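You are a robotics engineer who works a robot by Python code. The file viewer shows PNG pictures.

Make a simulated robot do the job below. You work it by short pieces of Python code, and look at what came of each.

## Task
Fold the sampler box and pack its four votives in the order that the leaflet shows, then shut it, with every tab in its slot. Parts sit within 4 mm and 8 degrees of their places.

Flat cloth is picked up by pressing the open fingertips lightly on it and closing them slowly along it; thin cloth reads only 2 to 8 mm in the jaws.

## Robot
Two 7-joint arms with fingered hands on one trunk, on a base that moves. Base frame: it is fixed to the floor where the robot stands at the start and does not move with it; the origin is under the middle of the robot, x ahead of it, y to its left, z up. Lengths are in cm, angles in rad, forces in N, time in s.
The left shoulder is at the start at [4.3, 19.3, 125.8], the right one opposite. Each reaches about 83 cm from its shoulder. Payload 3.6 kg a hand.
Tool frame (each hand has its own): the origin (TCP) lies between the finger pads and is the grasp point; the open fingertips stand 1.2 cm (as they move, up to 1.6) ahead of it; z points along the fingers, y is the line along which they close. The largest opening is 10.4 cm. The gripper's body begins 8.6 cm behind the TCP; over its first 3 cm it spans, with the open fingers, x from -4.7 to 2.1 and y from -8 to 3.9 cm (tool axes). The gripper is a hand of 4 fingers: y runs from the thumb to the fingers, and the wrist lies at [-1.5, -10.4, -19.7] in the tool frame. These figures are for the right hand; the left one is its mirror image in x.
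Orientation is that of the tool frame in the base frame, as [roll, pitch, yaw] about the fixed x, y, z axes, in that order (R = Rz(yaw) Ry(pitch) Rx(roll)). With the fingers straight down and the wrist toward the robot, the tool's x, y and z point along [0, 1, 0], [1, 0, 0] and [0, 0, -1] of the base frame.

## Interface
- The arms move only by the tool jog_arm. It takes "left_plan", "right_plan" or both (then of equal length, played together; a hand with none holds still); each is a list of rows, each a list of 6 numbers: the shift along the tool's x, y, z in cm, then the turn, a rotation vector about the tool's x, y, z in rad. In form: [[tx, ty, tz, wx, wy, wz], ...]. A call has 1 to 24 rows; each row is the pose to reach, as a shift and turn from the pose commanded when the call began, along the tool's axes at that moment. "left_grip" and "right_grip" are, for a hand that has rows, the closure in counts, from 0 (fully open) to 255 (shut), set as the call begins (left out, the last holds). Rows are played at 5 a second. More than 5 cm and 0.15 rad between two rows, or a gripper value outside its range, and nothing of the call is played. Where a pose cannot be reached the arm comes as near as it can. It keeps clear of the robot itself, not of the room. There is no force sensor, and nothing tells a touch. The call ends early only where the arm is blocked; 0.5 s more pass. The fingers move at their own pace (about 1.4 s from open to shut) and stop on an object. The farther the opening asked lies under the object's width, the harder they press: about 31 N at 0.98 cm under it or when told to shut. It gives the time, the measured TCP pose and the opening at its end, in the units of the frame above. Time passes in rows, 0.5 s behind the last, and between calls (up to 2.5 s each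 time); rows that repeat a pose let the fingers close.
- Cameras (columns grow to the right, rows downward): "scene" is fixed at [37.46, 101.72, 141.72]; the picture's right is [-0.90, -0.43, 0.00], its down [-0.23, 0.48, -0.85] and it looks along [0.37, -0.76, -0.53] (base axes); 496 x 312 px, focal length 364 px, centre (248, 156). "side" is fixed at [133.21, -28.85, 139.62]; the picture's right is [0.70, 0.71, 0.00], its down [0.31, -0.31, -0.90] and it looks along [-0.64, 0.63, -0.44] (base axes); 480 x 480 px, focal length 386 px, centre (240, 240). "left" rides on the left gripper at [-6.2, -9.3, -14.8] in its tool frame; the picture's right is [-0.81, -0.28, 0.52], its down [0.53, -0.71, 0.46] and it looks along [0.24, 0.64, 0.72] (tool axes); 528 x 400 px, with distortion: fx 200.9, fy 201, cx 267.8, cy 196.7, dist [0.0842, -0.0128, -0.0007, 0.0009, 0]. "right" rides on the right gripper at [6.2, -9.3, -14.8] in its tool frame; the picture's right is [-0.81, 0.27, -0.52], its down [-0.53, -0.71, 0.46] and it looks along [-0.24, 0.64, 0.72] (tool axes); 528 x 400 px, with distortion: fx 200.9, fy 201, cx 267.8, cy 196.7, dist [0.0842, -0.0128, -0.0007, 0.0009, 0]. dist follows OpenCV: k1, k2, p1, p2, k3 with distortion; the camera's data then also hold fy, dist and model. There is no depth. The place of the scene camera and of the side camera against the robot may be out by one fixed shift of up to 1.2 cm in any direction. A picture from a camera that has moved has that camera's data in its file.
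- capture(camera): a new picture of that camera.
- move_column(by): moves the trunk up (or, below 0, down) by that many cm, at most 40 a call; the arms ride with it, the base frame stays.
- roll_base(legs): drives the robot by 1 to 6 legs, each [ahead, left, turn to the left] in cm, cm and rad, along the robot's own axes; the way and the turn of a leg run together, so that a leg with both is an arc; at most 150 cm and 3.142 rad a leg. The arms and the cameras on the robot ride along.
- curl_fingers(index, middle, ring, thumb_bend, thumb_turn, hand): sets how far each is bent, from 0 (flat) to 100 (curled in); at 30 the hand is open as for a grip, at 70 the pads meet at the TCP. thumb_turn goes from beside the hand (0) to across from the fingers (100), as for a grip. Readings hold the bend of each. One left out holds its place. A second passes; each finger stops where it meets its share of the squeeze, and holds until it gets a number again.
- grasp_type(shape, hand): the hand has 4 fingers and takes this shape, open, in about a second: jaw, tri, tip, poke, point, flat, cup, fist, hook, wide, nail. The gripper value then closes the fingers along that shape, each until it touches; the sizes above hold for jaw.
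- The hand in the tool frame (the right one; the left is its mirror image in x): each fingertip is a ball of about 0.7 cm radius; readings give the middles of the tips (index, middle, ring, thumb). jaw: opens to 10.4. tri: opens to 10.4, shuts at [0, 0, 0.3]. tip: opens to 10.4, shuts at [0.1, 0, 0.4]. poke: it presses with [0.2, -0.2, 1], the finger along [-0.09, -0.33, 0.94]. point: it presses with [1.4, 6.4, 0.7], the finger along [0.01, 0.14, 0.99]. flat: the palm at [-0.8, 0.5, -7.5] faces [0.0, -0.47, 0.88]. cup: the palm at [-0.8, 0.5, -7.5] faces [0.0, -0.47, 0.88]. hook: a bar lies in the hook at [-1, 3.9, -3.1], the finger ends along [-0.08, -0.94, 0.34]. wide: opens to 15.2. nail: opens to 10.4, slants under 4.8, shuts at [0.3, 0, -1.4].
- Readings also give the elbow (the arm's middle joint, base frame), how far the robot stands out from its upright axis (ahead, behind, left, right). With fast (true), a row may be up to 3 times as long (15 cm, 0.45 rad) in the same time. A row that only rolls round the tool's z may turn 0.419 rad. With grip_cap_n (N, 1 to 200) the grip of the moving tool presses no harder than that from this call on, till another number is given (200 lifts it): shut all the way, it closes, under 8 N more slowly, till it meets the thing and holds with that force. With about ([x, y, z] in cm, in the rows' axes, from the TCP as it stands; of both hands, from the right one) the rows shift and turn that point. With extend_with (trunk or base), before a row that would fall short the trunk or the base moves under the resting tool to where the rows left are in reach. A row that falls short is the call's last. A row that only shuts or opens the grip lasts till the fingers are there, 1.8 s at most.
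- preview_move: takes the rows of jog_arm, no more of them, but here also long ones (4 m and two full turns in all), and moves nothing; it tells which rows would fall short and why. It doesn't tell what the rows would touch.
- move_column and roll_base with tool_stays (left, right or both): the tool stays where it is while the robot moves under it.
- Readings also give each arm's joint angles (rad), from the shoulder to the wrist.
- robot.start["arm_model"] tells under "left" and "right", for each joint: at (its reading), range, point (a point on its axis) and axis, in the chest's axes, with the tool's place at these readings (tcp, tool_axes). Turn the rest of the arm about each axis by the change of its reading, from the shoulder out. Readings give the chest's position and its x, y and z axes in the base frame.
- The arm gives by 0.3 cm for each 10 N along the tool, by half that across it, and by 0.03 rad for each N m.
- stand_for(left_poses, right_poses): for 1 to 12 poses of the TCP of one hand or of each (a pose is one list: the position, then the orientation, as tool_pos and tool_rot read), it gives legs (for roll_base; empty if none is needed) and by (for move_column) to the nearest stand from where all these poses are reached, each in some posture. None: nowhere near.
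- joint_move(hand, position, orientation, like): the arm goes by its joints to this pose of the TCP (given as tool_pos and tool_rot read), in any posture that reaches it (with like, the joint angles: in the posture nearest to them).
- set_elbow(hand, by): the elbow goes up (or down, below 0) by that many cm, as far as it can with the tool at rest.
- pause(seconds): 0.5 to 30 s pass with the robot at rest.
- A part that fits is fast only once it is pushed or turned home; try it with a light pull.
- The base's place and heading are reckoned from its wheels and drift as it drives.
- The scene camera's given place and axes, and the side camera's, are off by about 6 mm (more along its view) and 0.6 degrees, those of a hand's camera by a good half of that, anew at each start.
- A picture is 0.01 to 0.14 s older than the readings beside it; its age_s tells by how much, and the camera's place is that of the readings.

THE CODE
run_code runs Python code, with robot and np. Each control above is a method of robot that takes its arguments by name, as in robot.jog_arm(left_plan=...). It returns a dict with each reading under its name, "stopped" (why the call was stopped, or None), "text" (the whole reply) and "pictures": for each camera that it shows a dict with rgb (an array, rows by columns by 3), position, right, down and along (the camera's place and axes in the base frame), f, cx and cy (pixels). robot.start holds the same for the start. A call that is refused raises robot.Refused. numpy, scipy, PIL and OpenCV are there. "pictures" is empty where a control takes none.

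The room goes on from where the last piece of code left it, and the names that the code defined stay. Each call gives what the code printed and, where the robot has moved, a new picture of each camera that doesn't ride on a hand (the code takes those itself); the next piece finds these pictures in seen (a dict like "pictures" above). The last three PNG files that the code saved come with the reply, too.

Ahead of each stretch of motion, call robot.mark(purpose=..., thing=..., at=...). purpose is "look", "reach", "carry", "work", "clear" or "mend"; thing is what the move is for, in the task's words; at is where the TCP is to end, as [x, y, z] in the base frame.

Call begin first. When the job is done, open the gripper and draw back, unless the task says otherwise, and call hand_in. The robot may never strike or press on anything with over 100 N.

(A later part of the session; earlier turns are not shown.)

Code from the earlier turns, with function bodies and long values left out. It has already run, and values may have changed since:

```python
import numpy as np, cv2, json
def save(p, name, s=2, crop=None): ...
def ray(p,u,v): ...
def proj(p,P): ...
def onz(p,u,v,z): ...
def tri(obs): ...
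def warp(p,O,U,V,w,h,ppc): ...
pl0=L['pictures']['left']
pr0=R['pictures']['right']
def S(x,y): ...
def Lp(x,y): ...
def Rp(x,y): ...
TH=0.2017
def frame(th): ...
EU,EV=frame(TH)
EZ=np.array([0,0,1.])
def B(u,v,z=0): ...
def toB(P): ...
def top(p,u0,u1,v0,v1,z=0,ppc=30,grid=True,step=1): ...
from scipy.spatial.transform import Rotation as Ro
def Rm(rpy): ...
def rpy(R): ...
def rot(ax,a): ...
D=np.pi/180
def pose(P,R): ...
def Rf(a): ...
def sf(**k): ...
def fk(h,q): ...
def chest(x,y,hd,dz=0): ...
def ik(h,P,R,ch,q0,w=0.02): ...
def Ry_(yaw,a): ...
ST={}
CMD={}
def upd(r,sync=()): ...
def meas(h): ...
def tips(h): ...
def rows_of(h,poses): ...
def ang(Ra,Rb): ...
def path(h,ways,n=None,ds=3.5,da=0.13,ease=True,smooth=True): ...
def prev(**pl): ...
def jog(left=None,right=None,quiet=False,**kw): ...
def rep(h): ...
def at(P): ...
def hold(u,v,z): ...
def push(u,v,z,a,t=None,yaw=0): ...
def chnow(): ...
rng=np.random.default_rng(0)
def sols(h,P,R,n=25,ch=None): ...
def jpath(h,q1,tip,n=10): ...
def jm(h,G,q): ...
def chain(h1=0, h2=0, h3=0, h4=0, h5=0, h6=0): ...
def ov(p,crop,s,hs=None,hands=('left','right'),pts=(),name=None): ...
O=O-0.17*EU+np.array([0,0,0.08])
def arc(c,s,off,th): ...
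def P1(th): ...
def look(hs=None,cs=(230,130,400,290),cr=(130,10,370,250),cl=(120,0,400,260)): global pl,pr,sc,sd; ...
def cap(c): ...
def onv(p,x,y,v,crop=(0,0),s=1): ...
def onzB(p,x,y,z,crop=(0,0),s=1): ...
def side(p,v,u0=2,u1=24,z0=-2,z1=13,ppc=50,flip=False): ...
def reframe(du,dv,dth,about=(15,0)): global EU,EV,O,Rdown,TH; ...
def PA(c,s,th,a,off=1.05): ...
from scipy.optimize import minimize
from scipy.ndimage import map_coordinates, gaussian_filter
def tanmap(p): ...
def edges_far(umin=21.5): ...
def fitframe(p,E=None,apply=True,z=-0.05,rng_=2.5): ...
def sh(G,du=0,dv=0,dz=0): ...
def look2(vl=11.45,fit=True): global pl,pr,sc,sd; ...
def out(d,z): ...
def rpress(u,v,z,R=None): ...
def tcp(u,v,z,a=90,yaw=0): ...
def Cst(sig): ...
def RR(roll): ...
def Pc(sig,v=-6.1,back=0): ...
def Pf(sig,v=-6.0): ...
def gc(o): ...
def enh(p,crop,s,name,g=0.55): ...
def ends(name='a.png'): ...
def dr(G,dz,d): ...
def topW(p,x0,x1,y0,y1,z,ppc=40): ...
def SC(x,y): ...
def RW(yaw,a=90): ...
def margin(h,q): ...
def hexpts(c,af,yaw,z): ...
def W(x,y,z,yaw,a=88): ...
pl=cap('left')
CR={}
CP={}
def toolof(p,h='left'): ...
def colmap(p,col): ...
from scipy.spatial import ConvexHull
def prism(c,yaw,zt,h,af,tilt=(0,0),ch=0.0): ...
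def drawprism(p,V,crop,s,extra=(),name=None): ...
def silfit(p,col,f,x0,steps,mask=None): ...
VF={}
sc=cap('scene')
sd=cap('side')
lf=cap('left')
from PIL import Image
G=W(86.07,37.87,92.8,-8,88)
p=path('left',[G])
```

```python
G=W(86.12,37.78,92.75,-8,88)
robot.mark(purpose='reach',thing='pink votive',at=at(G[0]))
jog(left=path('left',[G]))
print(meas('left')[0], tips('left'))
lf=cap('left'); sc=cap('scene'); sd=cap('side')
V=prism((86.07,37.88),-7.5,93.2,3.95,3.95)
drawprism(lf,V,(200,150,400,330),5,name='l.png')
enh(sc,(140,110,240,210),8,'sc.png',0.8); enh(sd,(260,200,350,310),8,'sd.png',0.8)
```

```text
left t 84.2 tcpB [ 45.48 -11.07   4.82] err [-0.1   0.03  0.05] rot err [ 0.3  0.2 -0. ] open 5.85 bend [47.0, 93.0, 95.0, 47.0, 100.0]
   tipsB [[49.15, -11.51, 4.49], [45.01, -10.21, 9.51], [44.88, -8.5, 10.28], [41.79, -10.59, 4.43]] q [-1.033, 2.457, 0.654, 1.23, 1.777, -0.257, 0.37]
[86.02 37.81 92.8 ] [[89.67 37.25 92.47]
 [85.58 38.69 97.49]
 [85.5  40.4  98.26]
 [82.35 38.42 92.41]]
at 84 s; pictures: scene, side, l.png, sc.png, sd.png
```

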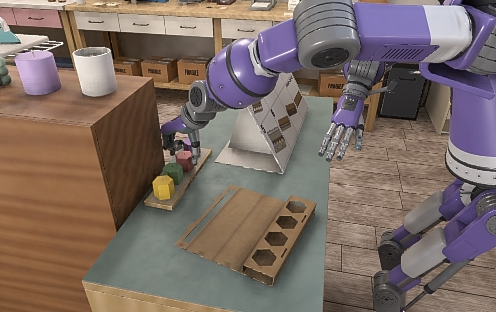

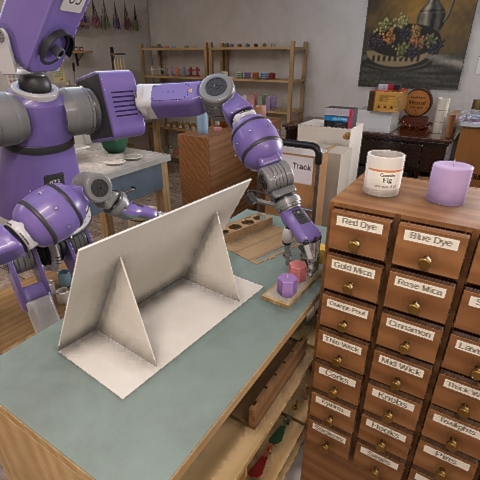

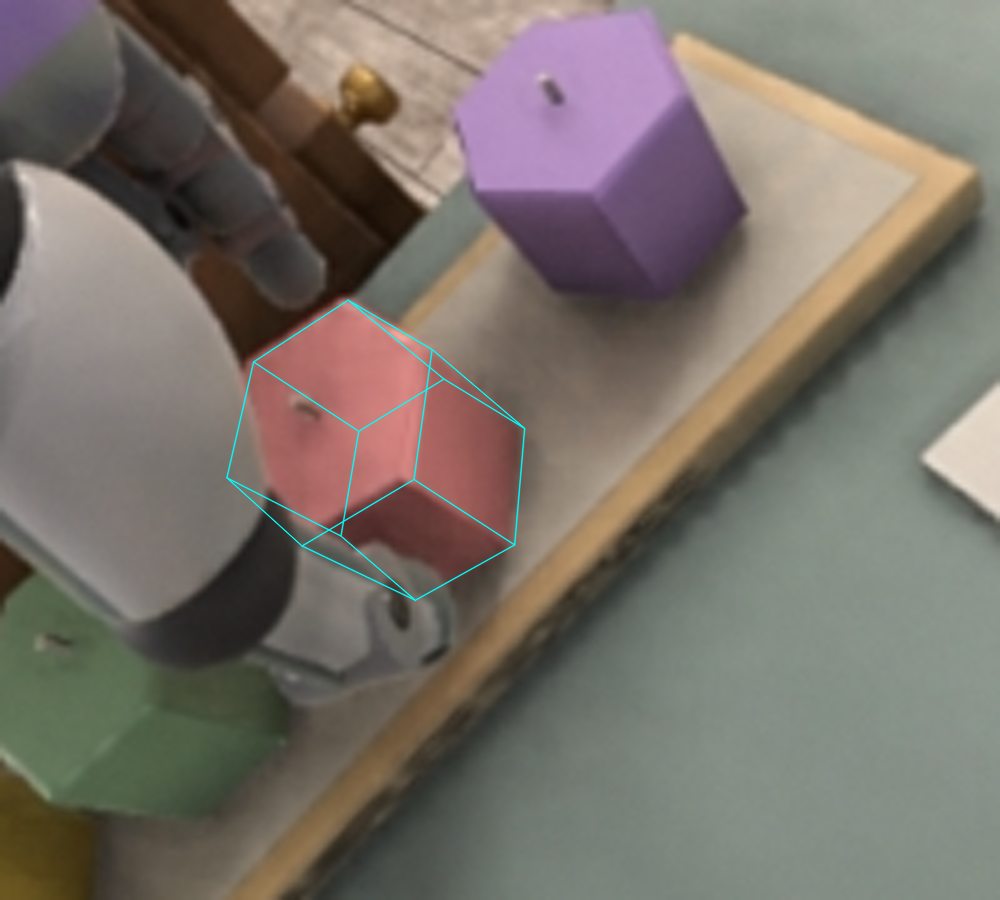

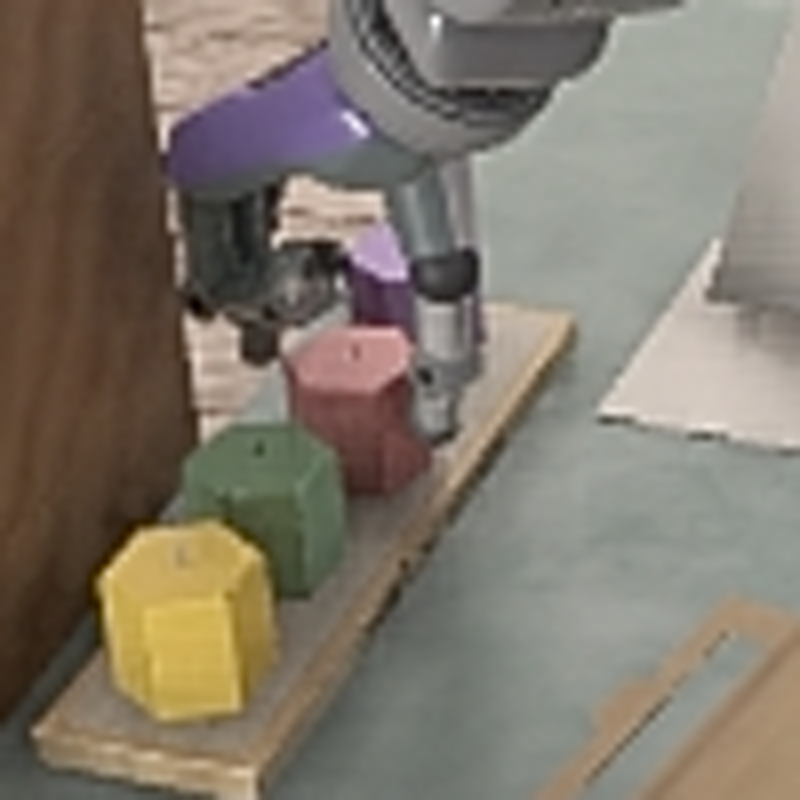

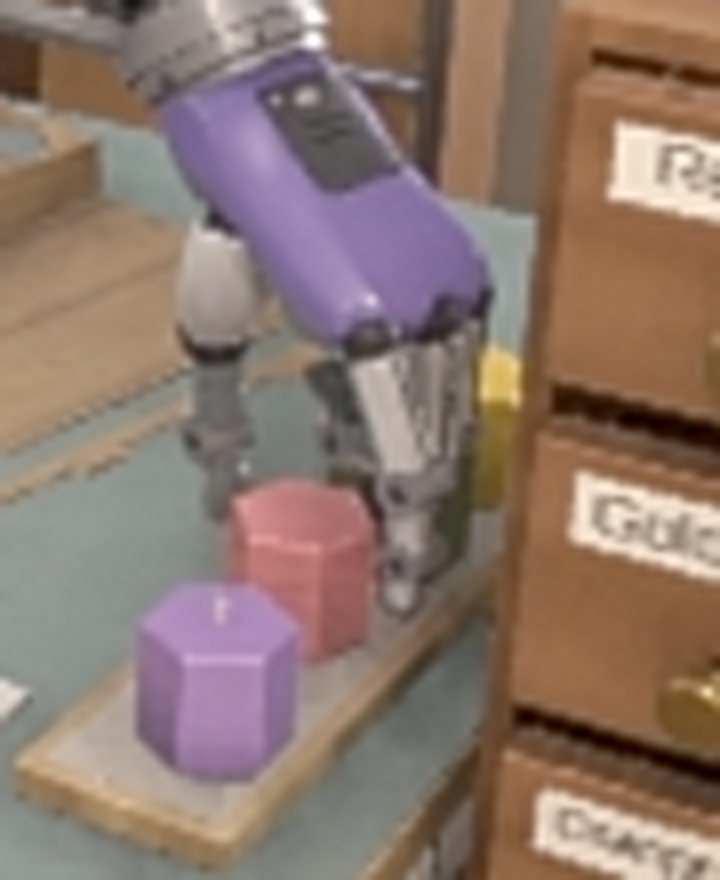

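```python
robot.mark(purpose='reach',thing='pink votive',at=at(CMD['left'][0]))
jog(left=[CMD['left']],left_grip=255,grip_cap_n=12)
print(meas('left')[0], tips('left'), ST['left_fingertips'])
lf=cap('left'); sc=cap('scene'); sd=cap('side')
drawprism(lf,V,(200,150,400,330),5,name='l.png')
enh(sc,(140,110,240,210),8,'sc.png',0.8); enh(sd,(260,200,350,310),8,'sd.png',0.8)
```

```text
left t 85.9 tcpB [ 45.45 -11.05   4.83] err [-0.13  0.05  0.06] rot err [ 0.3 -0.1  0. ] open 3.5 bend [58.0, 96.0, 98.0, 55.0, 100.0]
   tipsB [[47.65, -11.25, 4.54], [44.93, -10.11, 9.99], [44.82, -8.47, 10.83], [42.76, -10.71, 4.49]] q [-1.033, 2.457, 0.653, 1.232, 1.777, -0.255, 0.372]
[85.99 37.83 92.81] [[88.18 37.56 92.52]
 [85.5  38.79 97.97]
 [85.45 40.43 98.81]
 [83.31 38.27 92.47]] [[0.03, 2.2, 0.37], [0.91, -0.43, -5.17], [2.54, -0.68, -6.01], [0.06, -2.72, 0.24]]
at 86 s; pictures: scene, side, l.png, sc.png, sd.png
```

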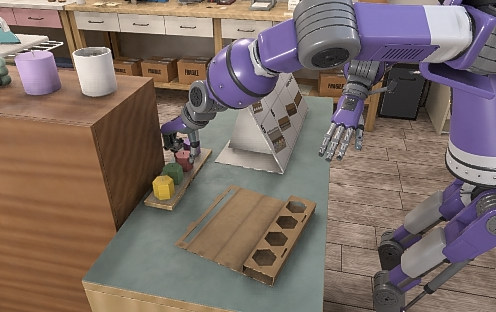

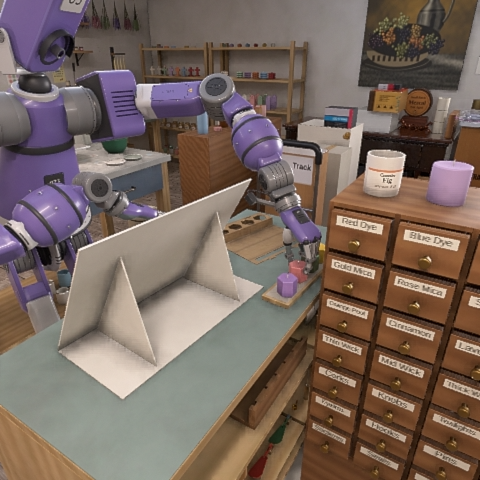

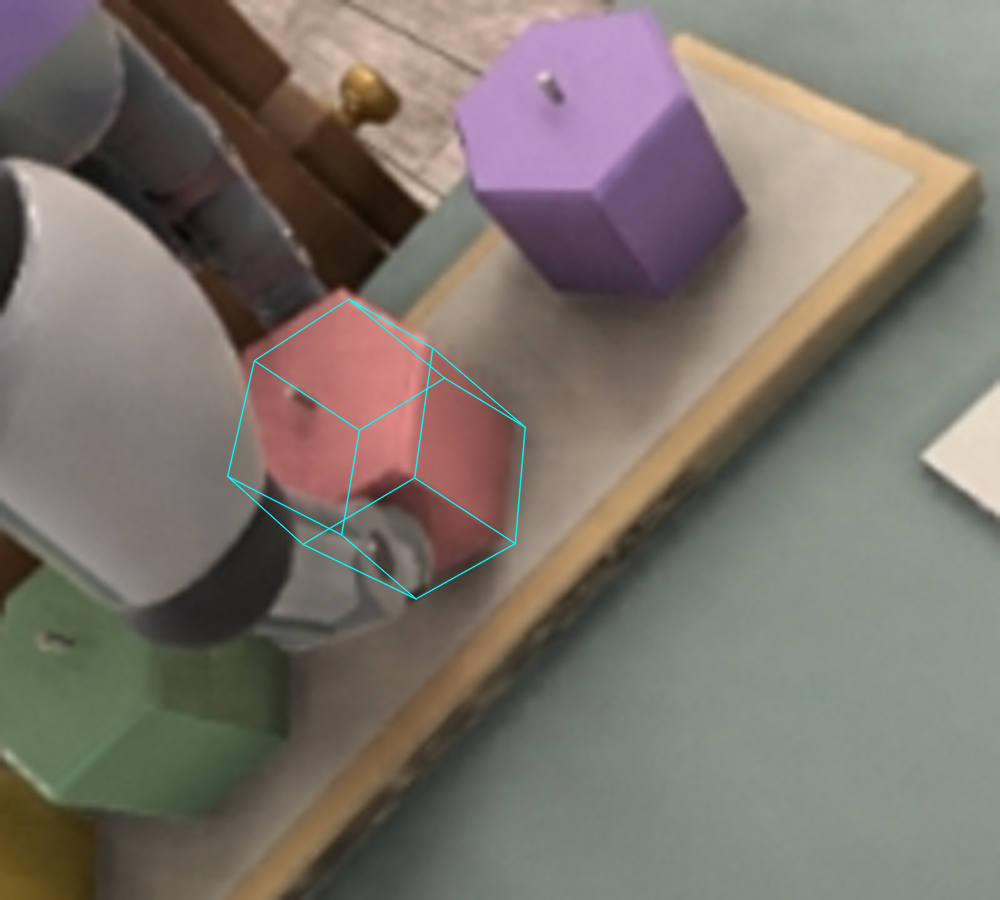

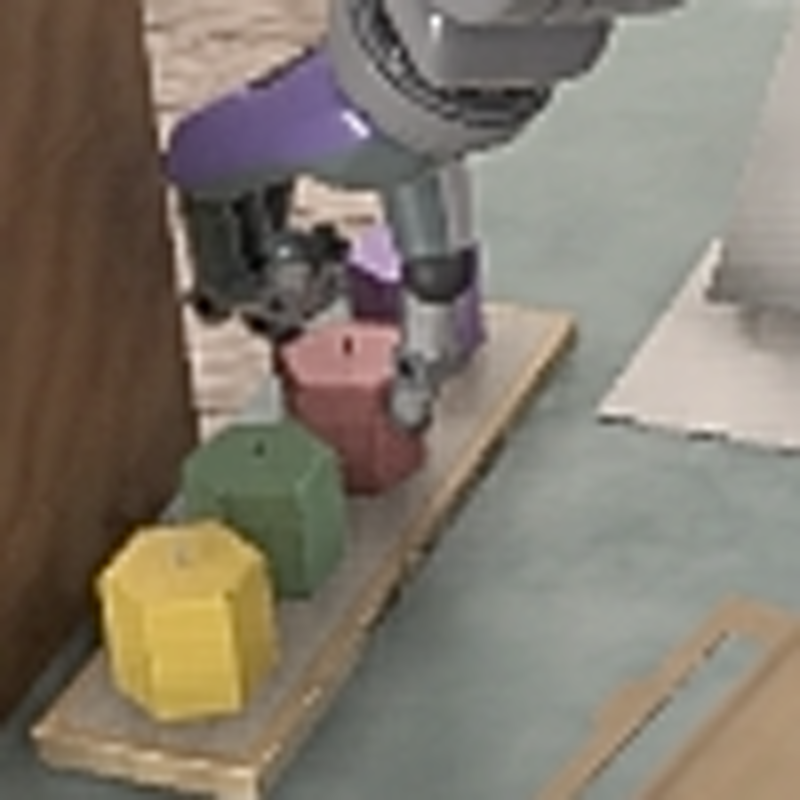

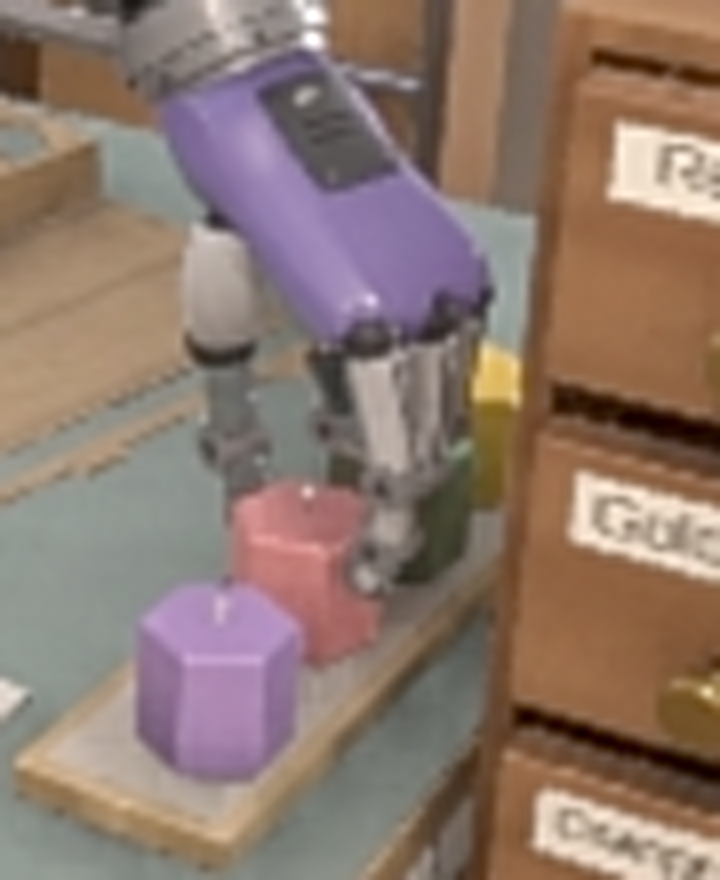

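```python
lf0=lf
x,scv=silfit(lf,'pink',lambda x:prism(x[:2],x[2],93.2,3.95,3.92),[86.25,37.9,-7.5],[0.1,0.1,2]) if False else (None,None)
GH=tcp(13.9-0.1,-8.1,7.3,88,-0.5)
ways=[W(86.05,37.9,96.3,-8,88),W(82.5,41.3,98.4,-7,88),W(72,44.5,99,-5,88),(GH[0]+[2,0.3,2.0],GH[1]),GH]
p=path('left',ways,ds=3.2); print(len(p)); prev(left=p)
print(GH[0])
```

```text
14
every row is in reach
left fingertips at the last pose, as now bent (base frame): [[56.6, 41.9, 95.1], [53.9, 42.9, 100.6], [53.6, 44.5, 101.4], [51.7, 42.1, 95.1]]
[54.46 41.87 95.28]
at 86 s; pictures: scene, side
```

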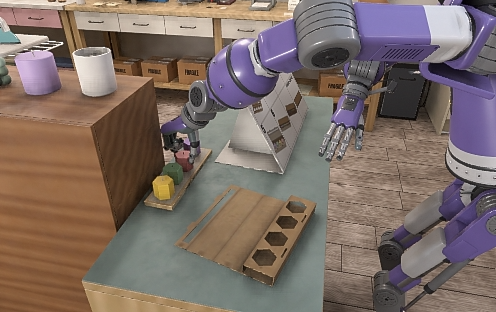

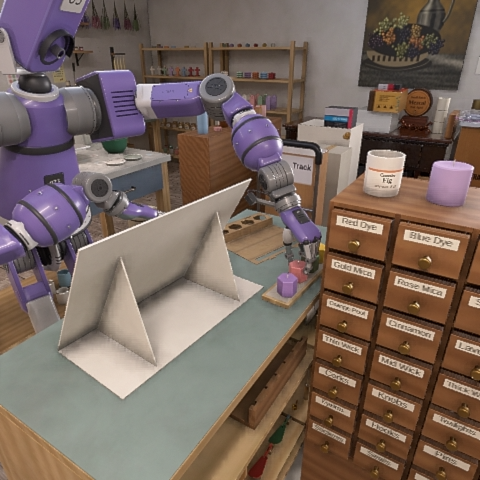

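```python
ways=[W(86.0,38.0,97.4,-8,88),W(82.0,41.0,98.8,-7,88),W(72,44.0,99,-5,88),(GH[0]+[1.5,0.2,2.0],GH[1]),GH]
p=path('left',ways,ds=3.0)
robot.mark(purpose='carry',thing='pink votive',at=at(GH[0]))
jog(left=p)
lf=cap('left'); sc=cap('scene'); sd=cap('side')
save(lf,'l.png',2)
print(ST['left_fingertips'])
enh(sc,(240,140,340,280),7,'sc.png',0.8)
```

```text
left t 89.5 tcpB [13.89 -7.97  7.63] err [0.09 0.13 0.33] rot err [-0.1 -0.1 -0.2] open 3.41 bend [57.0, 100.0, 100.0, 55.0, 100.0]
   tipsB [[16.19, -8.08, 7.24], [13.39, -7.06, 13.47], [13.29, -5.41, 14.19], [11.18, -7.88, 7.29]] q [-0.511, 0.965, 0.668, 2.402, 0.906, -1.033, 0.337]
[[-0.08, 2.29, 0.47], [0.9, -0.29, -5.86], [2.55, -0.39, -6.58], [0.06, -2.72, 0.24]]
at 89 s; pictures: scene, side, l.png, sc.png
```

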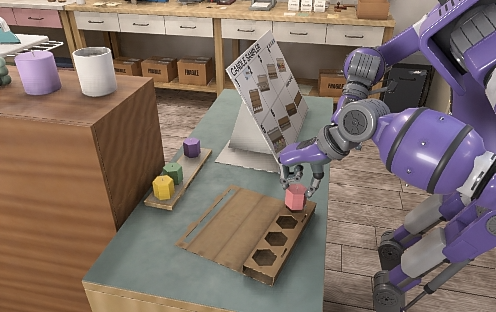

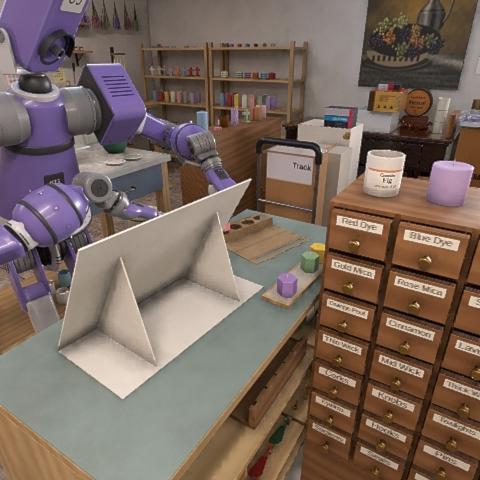

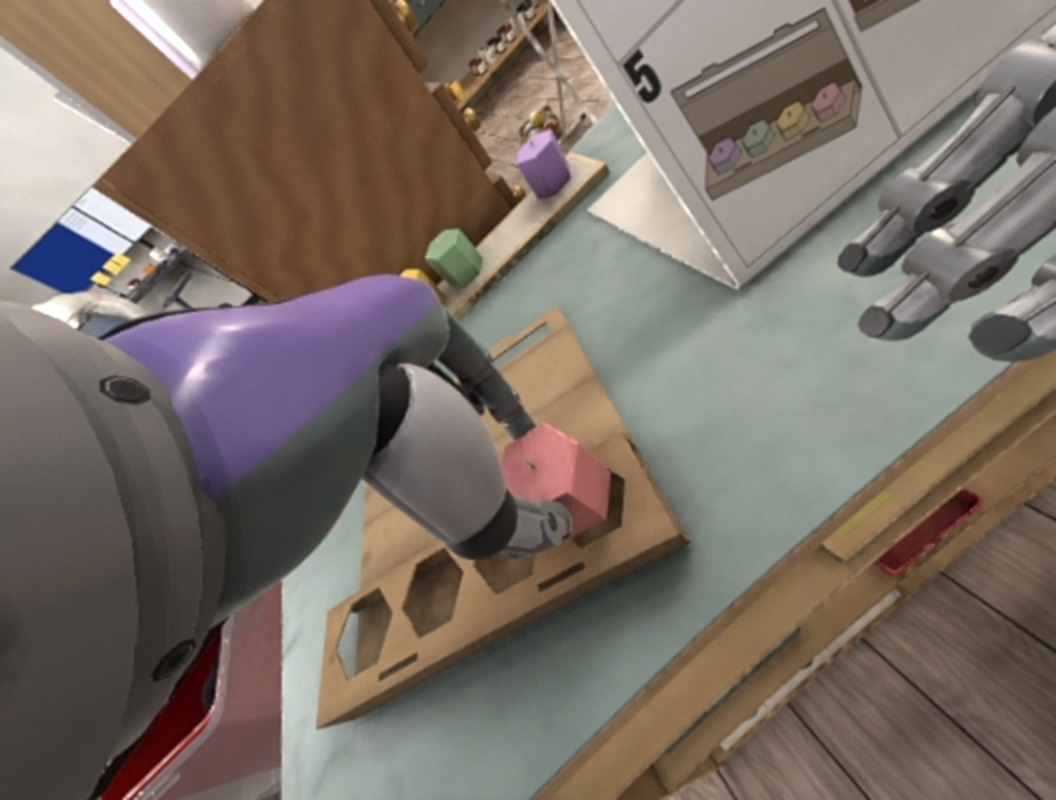

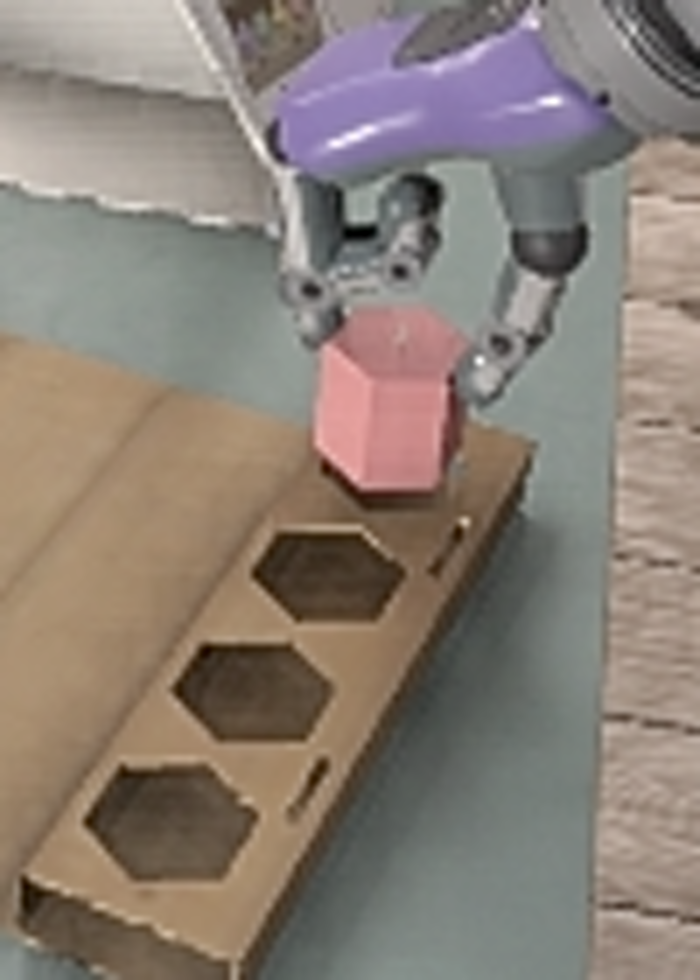

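```python
P,R=toolof(lf); print(toB(P), toB(meas('left')[0]))
zt=P[2]+0.39
cB=B(14.05,-8.0,0)
V=prism(cB[:2],TH/D,zt,3.95,3.92)
holes=[hexpts(B(14.0,v)[:2],4.15,TH/D,O[2]+2.47) for v in(-8.1,-2.7,2.7,8.1)]
drawprism(lf,V,(150,190,360,370),5,extra=holes,name='l.png')
enh(lf,(230,195,350,305),9,'l2.png',0.9)
drawprism(sc,V,(250,175,330,275),10,extra=holes,name='sc.png')
```

```text
[13.87 -8.09  7.69] [13.89 -7.97  7.63]
at 89 s; pictures: l.png, l2.png, sc.png
```

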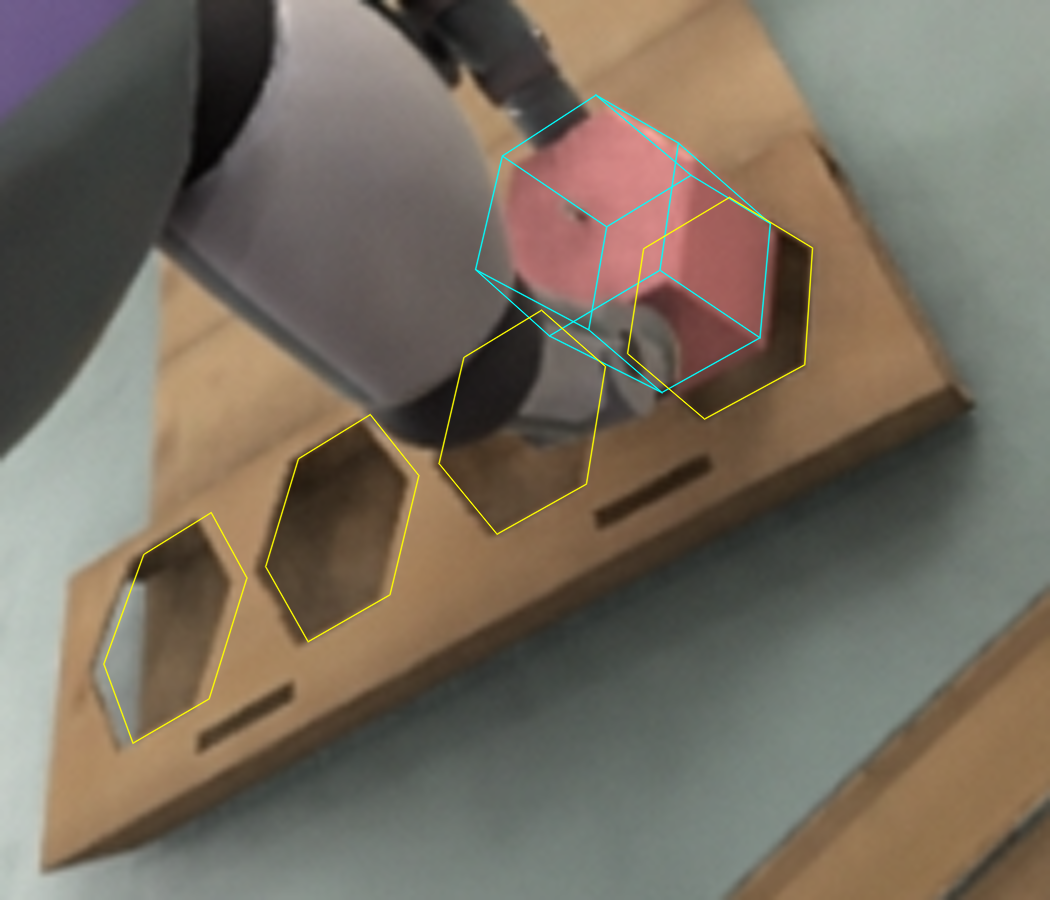

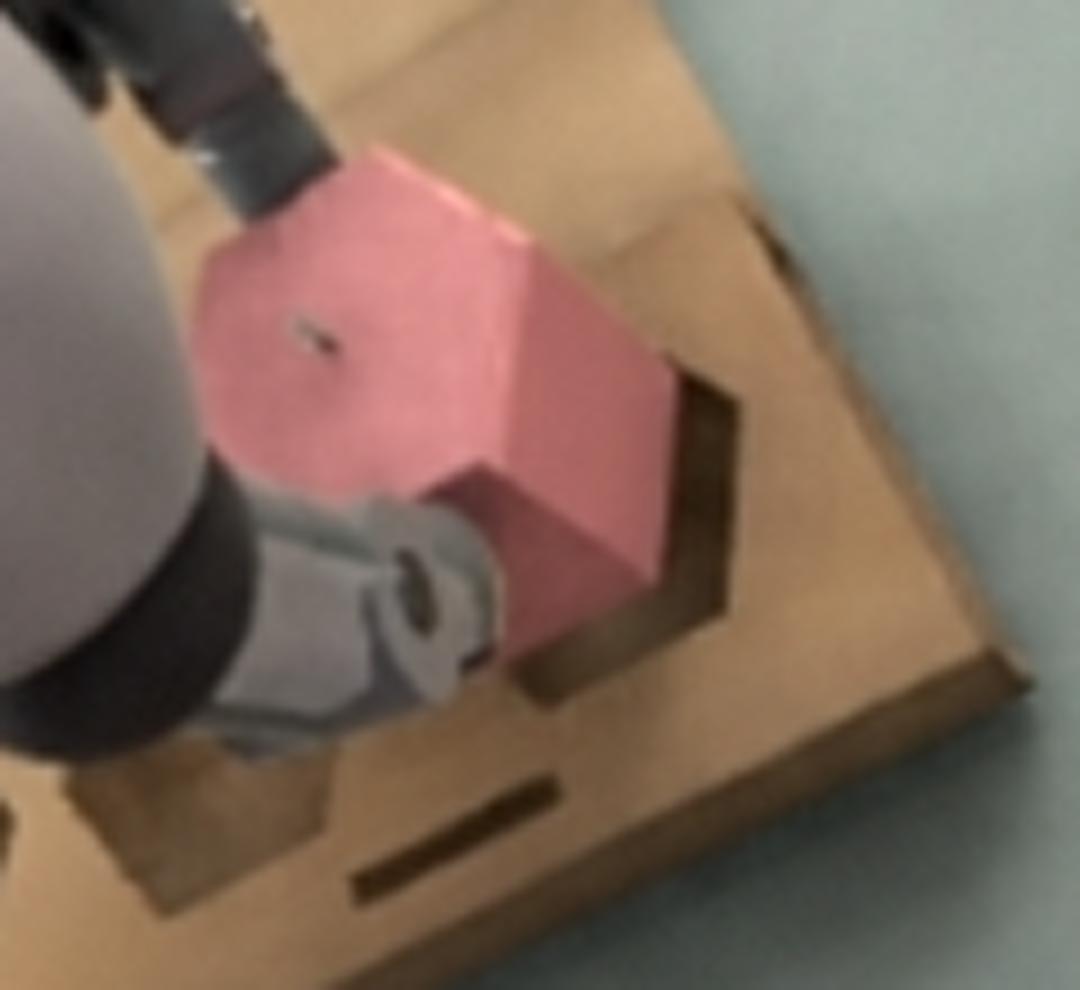

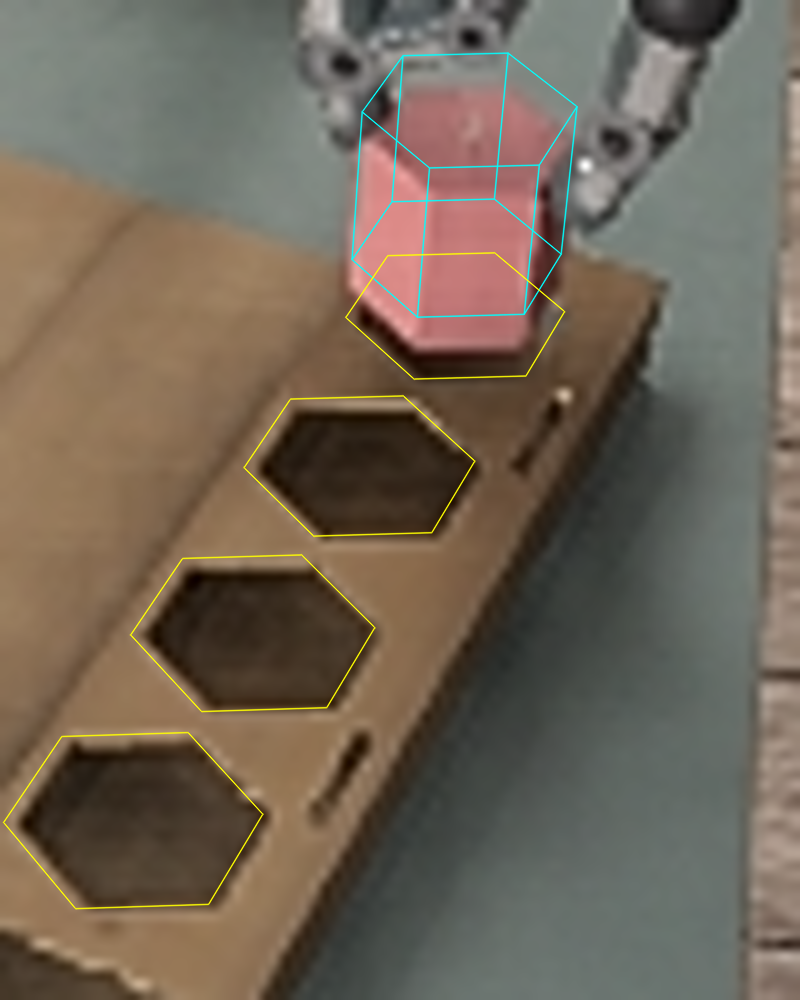

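```python
from scipy.optimize import least_squares
def px(pts,crop,s): return (np.array(pts,float)+0.5)/s-0.5+np.array(crop[:2])
def hv(i,k,af=4.1,u=13.9):  # hole i (0 = rightmost) vertex k
    return hexpts(B(u,[-8.1,-2.7,2.7,8.1][i])[:2],af,TH/D,O[2]+2.47)[k]
# vertex k: angle 30+60k from +u : 0 far-left,1 left,2 near-left,3 near-right,4 right,5 far-right
Lh=[((0,4),(742,402)),((0,3),(727,612)),((0,2),(552,708)),((1,3),(328,830)),((1,2),(170,917)),((1,1),(62,790))]
for (i,k),q in Lh:
    q=px([q],(230,195),9)[0]; print(i,k,toB(onz(lf,q[0],q[1],O[2]+2.47)),toB(hv(i,k)))
def edgefit(p,segs,sign=1,w=2.0,n=8,chan=None):
    pass
Image.fromarray(top(lf,8,20,-13,13,2.47,45)).save('a.png')
Image.fromarray(top(sc,8,20,-13,13,2.47,45)).save('b.png')
enh(sc,(275,175,320,225),20,'c.png',0.9)
```

```text
0 4 [ 13.99 -10.49   2.47] [ 13.9  -10.47   2.47]
0 3 [11.92 -9.28  2.47] [11.85 -9.28  2.47]
0 2 [11.91 -6.95  2.47] [11.85 -6.92  2.47]
1 3 [11.92 -3.79  2.47] [11.85 -3.88  2.47]
1 2 [11.94 -1.44  2.47] [11.85 -1.52  2.47]
1 1 [14.04 -0.18  2.47] [13.9  -0.33  2.47]
at 89 s; pictures: a.png, b.png, c.png
```

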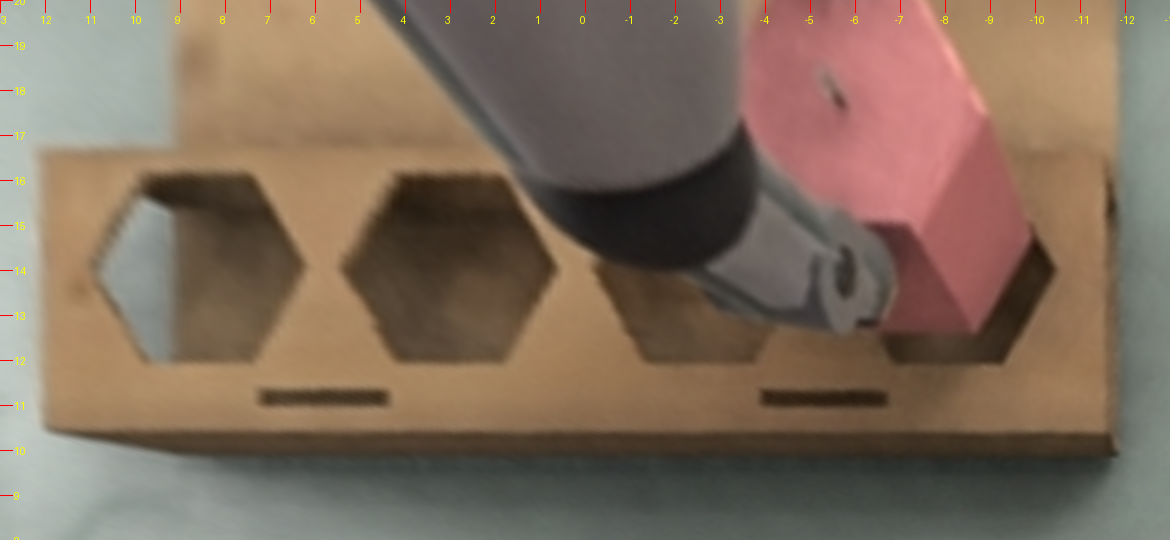

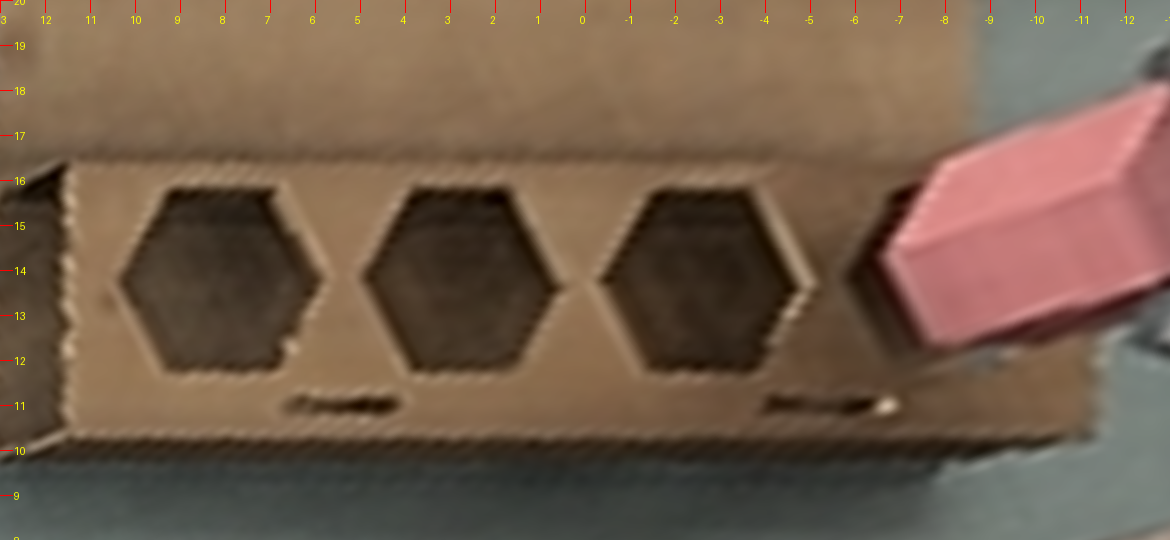

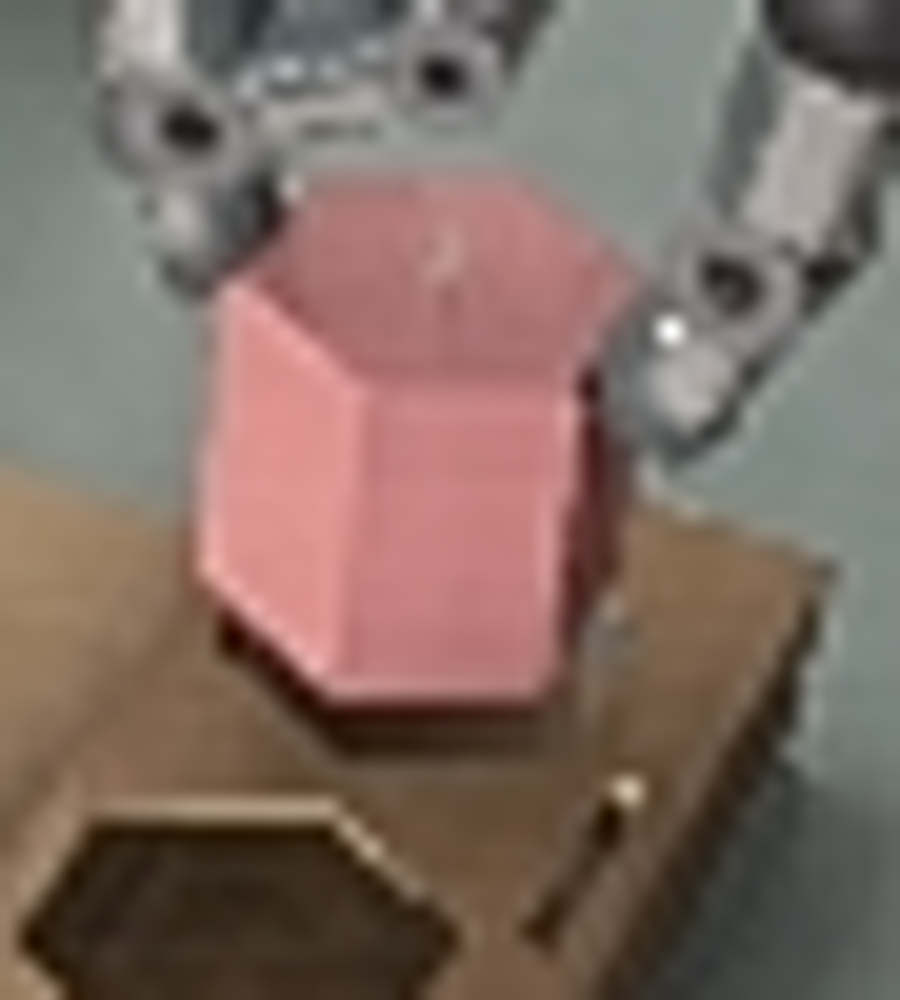

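```python
def shiftcam(p,d):
    q=dict(p); q['position']=np.array(p['position'])+d[0]*EU+d[1]*EV+d[2]*EZ; return q
# put both cameras in the hole frame: hole 0 centre = (13.9,-8.1,2.47)
lfc=shiftcam(lf,(-0.09,0.01,0)); scc=shiftcam(sc,(0.1,0.05,0))
def vprism(x,af=3.88,h=3.95):
    # x: bottom centre u,v,z, yaw, lean of top toward u, toward v (deg)
    Rt=Ro.from_rotvec(-x[5]*D*EU+x[4]*D*EV).as_matrix()
    Vv=np.vstack([hexpts((0,0),af,x[3]+TH/D,h)[:6],hexpts((0,0),af,x[3]+TH/D,0)[:6],[[0,0,h]]])
    return Vv@Rt.T+B(x[0],x[1],x[2])
def vfit(obs,x0,af=3.88,h=3.95,free_size=False):
    def res(x):
        Vv=vprism(x,*(x[6:8] if free_size else (af,h)))
        return np.concatenate([(proj(p,Vv[list(ks)])-q).ravel()*w for p,ks,q,w in obs])
    r=least_squares(res,list(x0)+([af,h] if free_size else [])); return r.x,r.fun
obs=[(lfc,[5,4,10,9,12],px([(372,146),(532,243),(680,370),(657,580),(340,355)],(230,195),9),1),
     (scc,[0,1,2,3,4,5,6,7,8,12],px([(222,283),(357,385),(578,382),(645,275),(515,175),(305,180),(200,572),(328,703),(545,700),(438,280)],(275,175),20),1.5)]
for fs in (False,True):
    x,r=vfit(obs,[14.1,-7.9,3.4,0,0,0],free_size=fs); print(np.round(x,2),np.round(r,1))
Vv=vprism(x,*x[6:8])
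drawprism(lfc,Vv,(230,195,350,305),9,name='l.png'); drawprism(scc,Vv,(275,175,320,225),20,name='c.png')
```

```text
[14.12 -7.82  3.37  0.15 -0.49 -1.25] [ 0.8  0.9 -0.7 -0.3 -0.6  0.9  0.1 -0.5  0.4 -0.6  0.3 -0.   0.2  0.6
 -0.2  0.6  0.3  0.2 -0.2 -0.3  0.1 -0.5  0.   0.5  0.1 -0.8 -0.4 -0.8
 -0.  -0. ]
[14.12 -7.79  3.37  0.29 -0.62 -1.49  3.96  3.98] [ 0.6  0.5 -0.5 -0.5 -0.4  0.8  0.2 -0.1  0.1 -0.5  0.  -0.1  0.2  0.7
  0.1  0.7  0.6  0.1 -0.1 -0.4 -0.1 -0.7 -0.4  0.6 -0.1 -0.5 -0.2 -0.5
  0.  -0.1]
at 89 s; pictures: l.png, c.png
```

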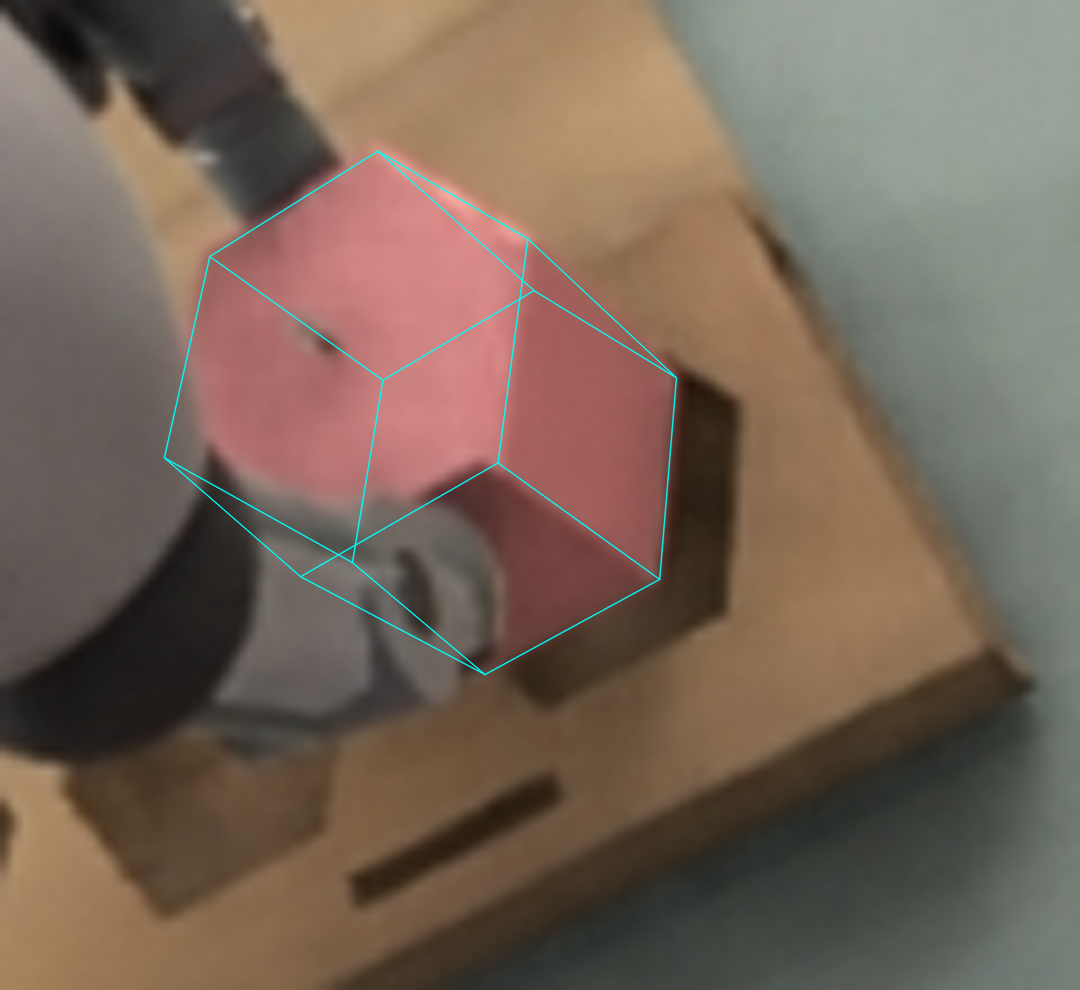

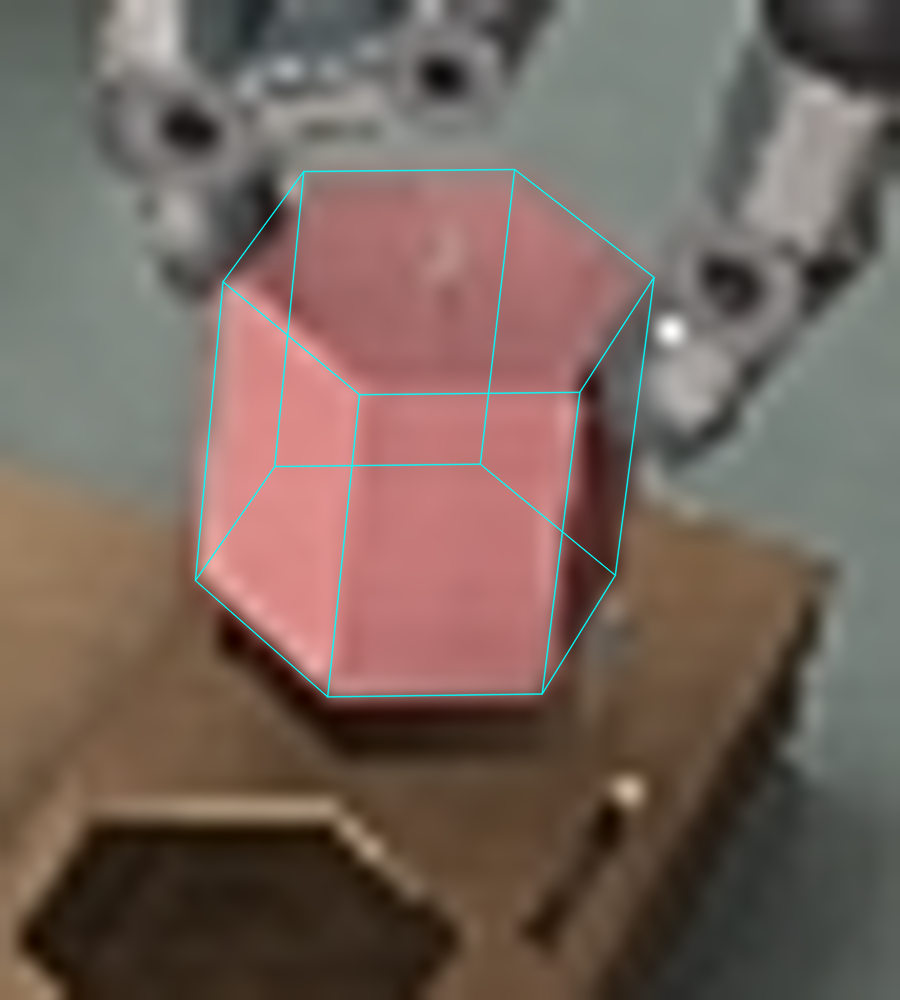

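```python
G0=CMD['left']
robot.mark(purpose='carry',thing='pink votive',at=at(sh(G0,-0.2,-0.25,-0.55)[0]))
jog(left=[sh(G0,-0.2,-0.25,-0.25),sh(G0,-0.2,-0.25,-0.55)])
lf=cap('left'); sc=cap('scene')
print(toB(toolof(lf)[0]))
Image.fromarray(np.vstack([top(lf,9,19,-13,-1,2.47,60),top(sc,9,19,-13,-1,2.47,60)])).save('a.png')
```

```text
left t 90.4 tcpB [13.7  -8.27  7.  ] err [0.1  0.08 0.25] rot err [-0.1 -0.1 -0.2] open 3.41 bend [57.0, 100.0, 100.0, 55.0, 100.0]
   tipsB [[16.0, -8.38, 6.61], [13.2, -7.36, 12.84], [13.1, -5.71, 13.56], [10.99, -8.18, 6.66]] q [-0.513, 0.956, 0.649, 2.402, 0.885, -1.023, 0.337]
[13.69 -8.35  7.02]
at 90 s; pictures: scene, side, a.png
```

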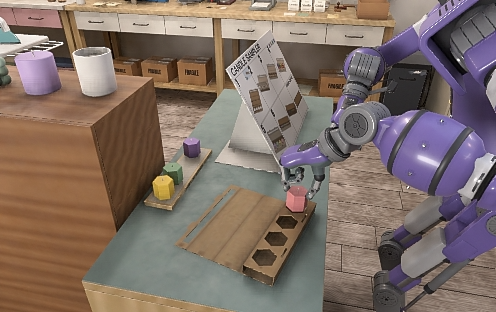

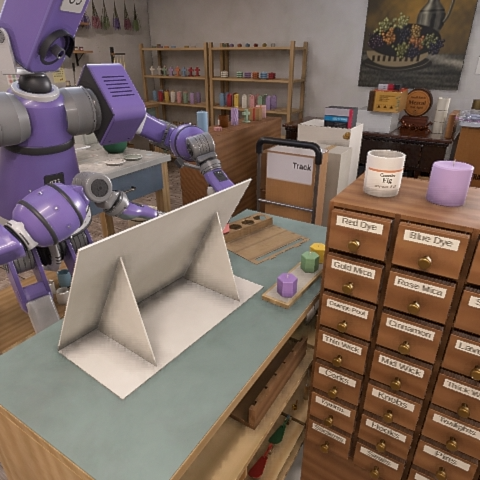

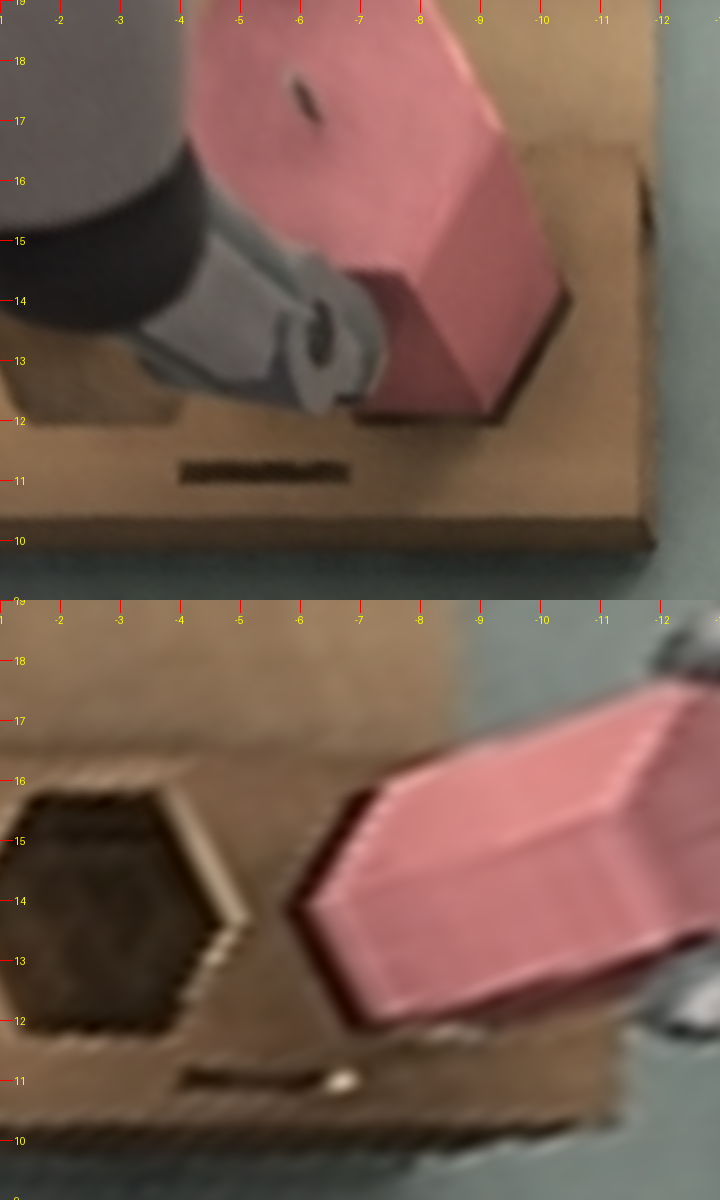

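```python
G0=CMD['left']
robot.mark(purpose='carry',thing='pink votive',at=at(sh(G0,0,0,-2.7)[0]))
jog(left=[sh(G0,0,0,d) for d in(-0.45,-1.1,-2.0,-2.7)])
lf=cap('left'); sc=cap('scene')
print(toB(toolof(lf)[0]))
Image.fromarray(np.vstack([top(lf,9,19,-13,-1,2.47,60),top(sc,9,19,-13,-1,2.47,60)])).save('a.png')
enh(sc,(270,175,325,235),14,'c.png',0.9)
```

```text
left t 91.6 tcpB [13.63 -8.14  4.46] err [0.03 0.21 0.41] rot err [-0.1 -0.3 -0.1] open 3.41 bend [57.0, 100.0, 100.0, 55.0, 100.0]
   tipsB [[15.94, -8.25, 4.08], [13.12, -7.23, 10.3], [13.01, -5.58, 11.02], [10.92, -8.05, 4.11]] q [-0.497, 0.937, 0.555, 2.354, 0.817, -0.958, 0.326]
[13.77 -8.24  4.47]
at 92 s; pictures: scene, side, a.png, c.png
```

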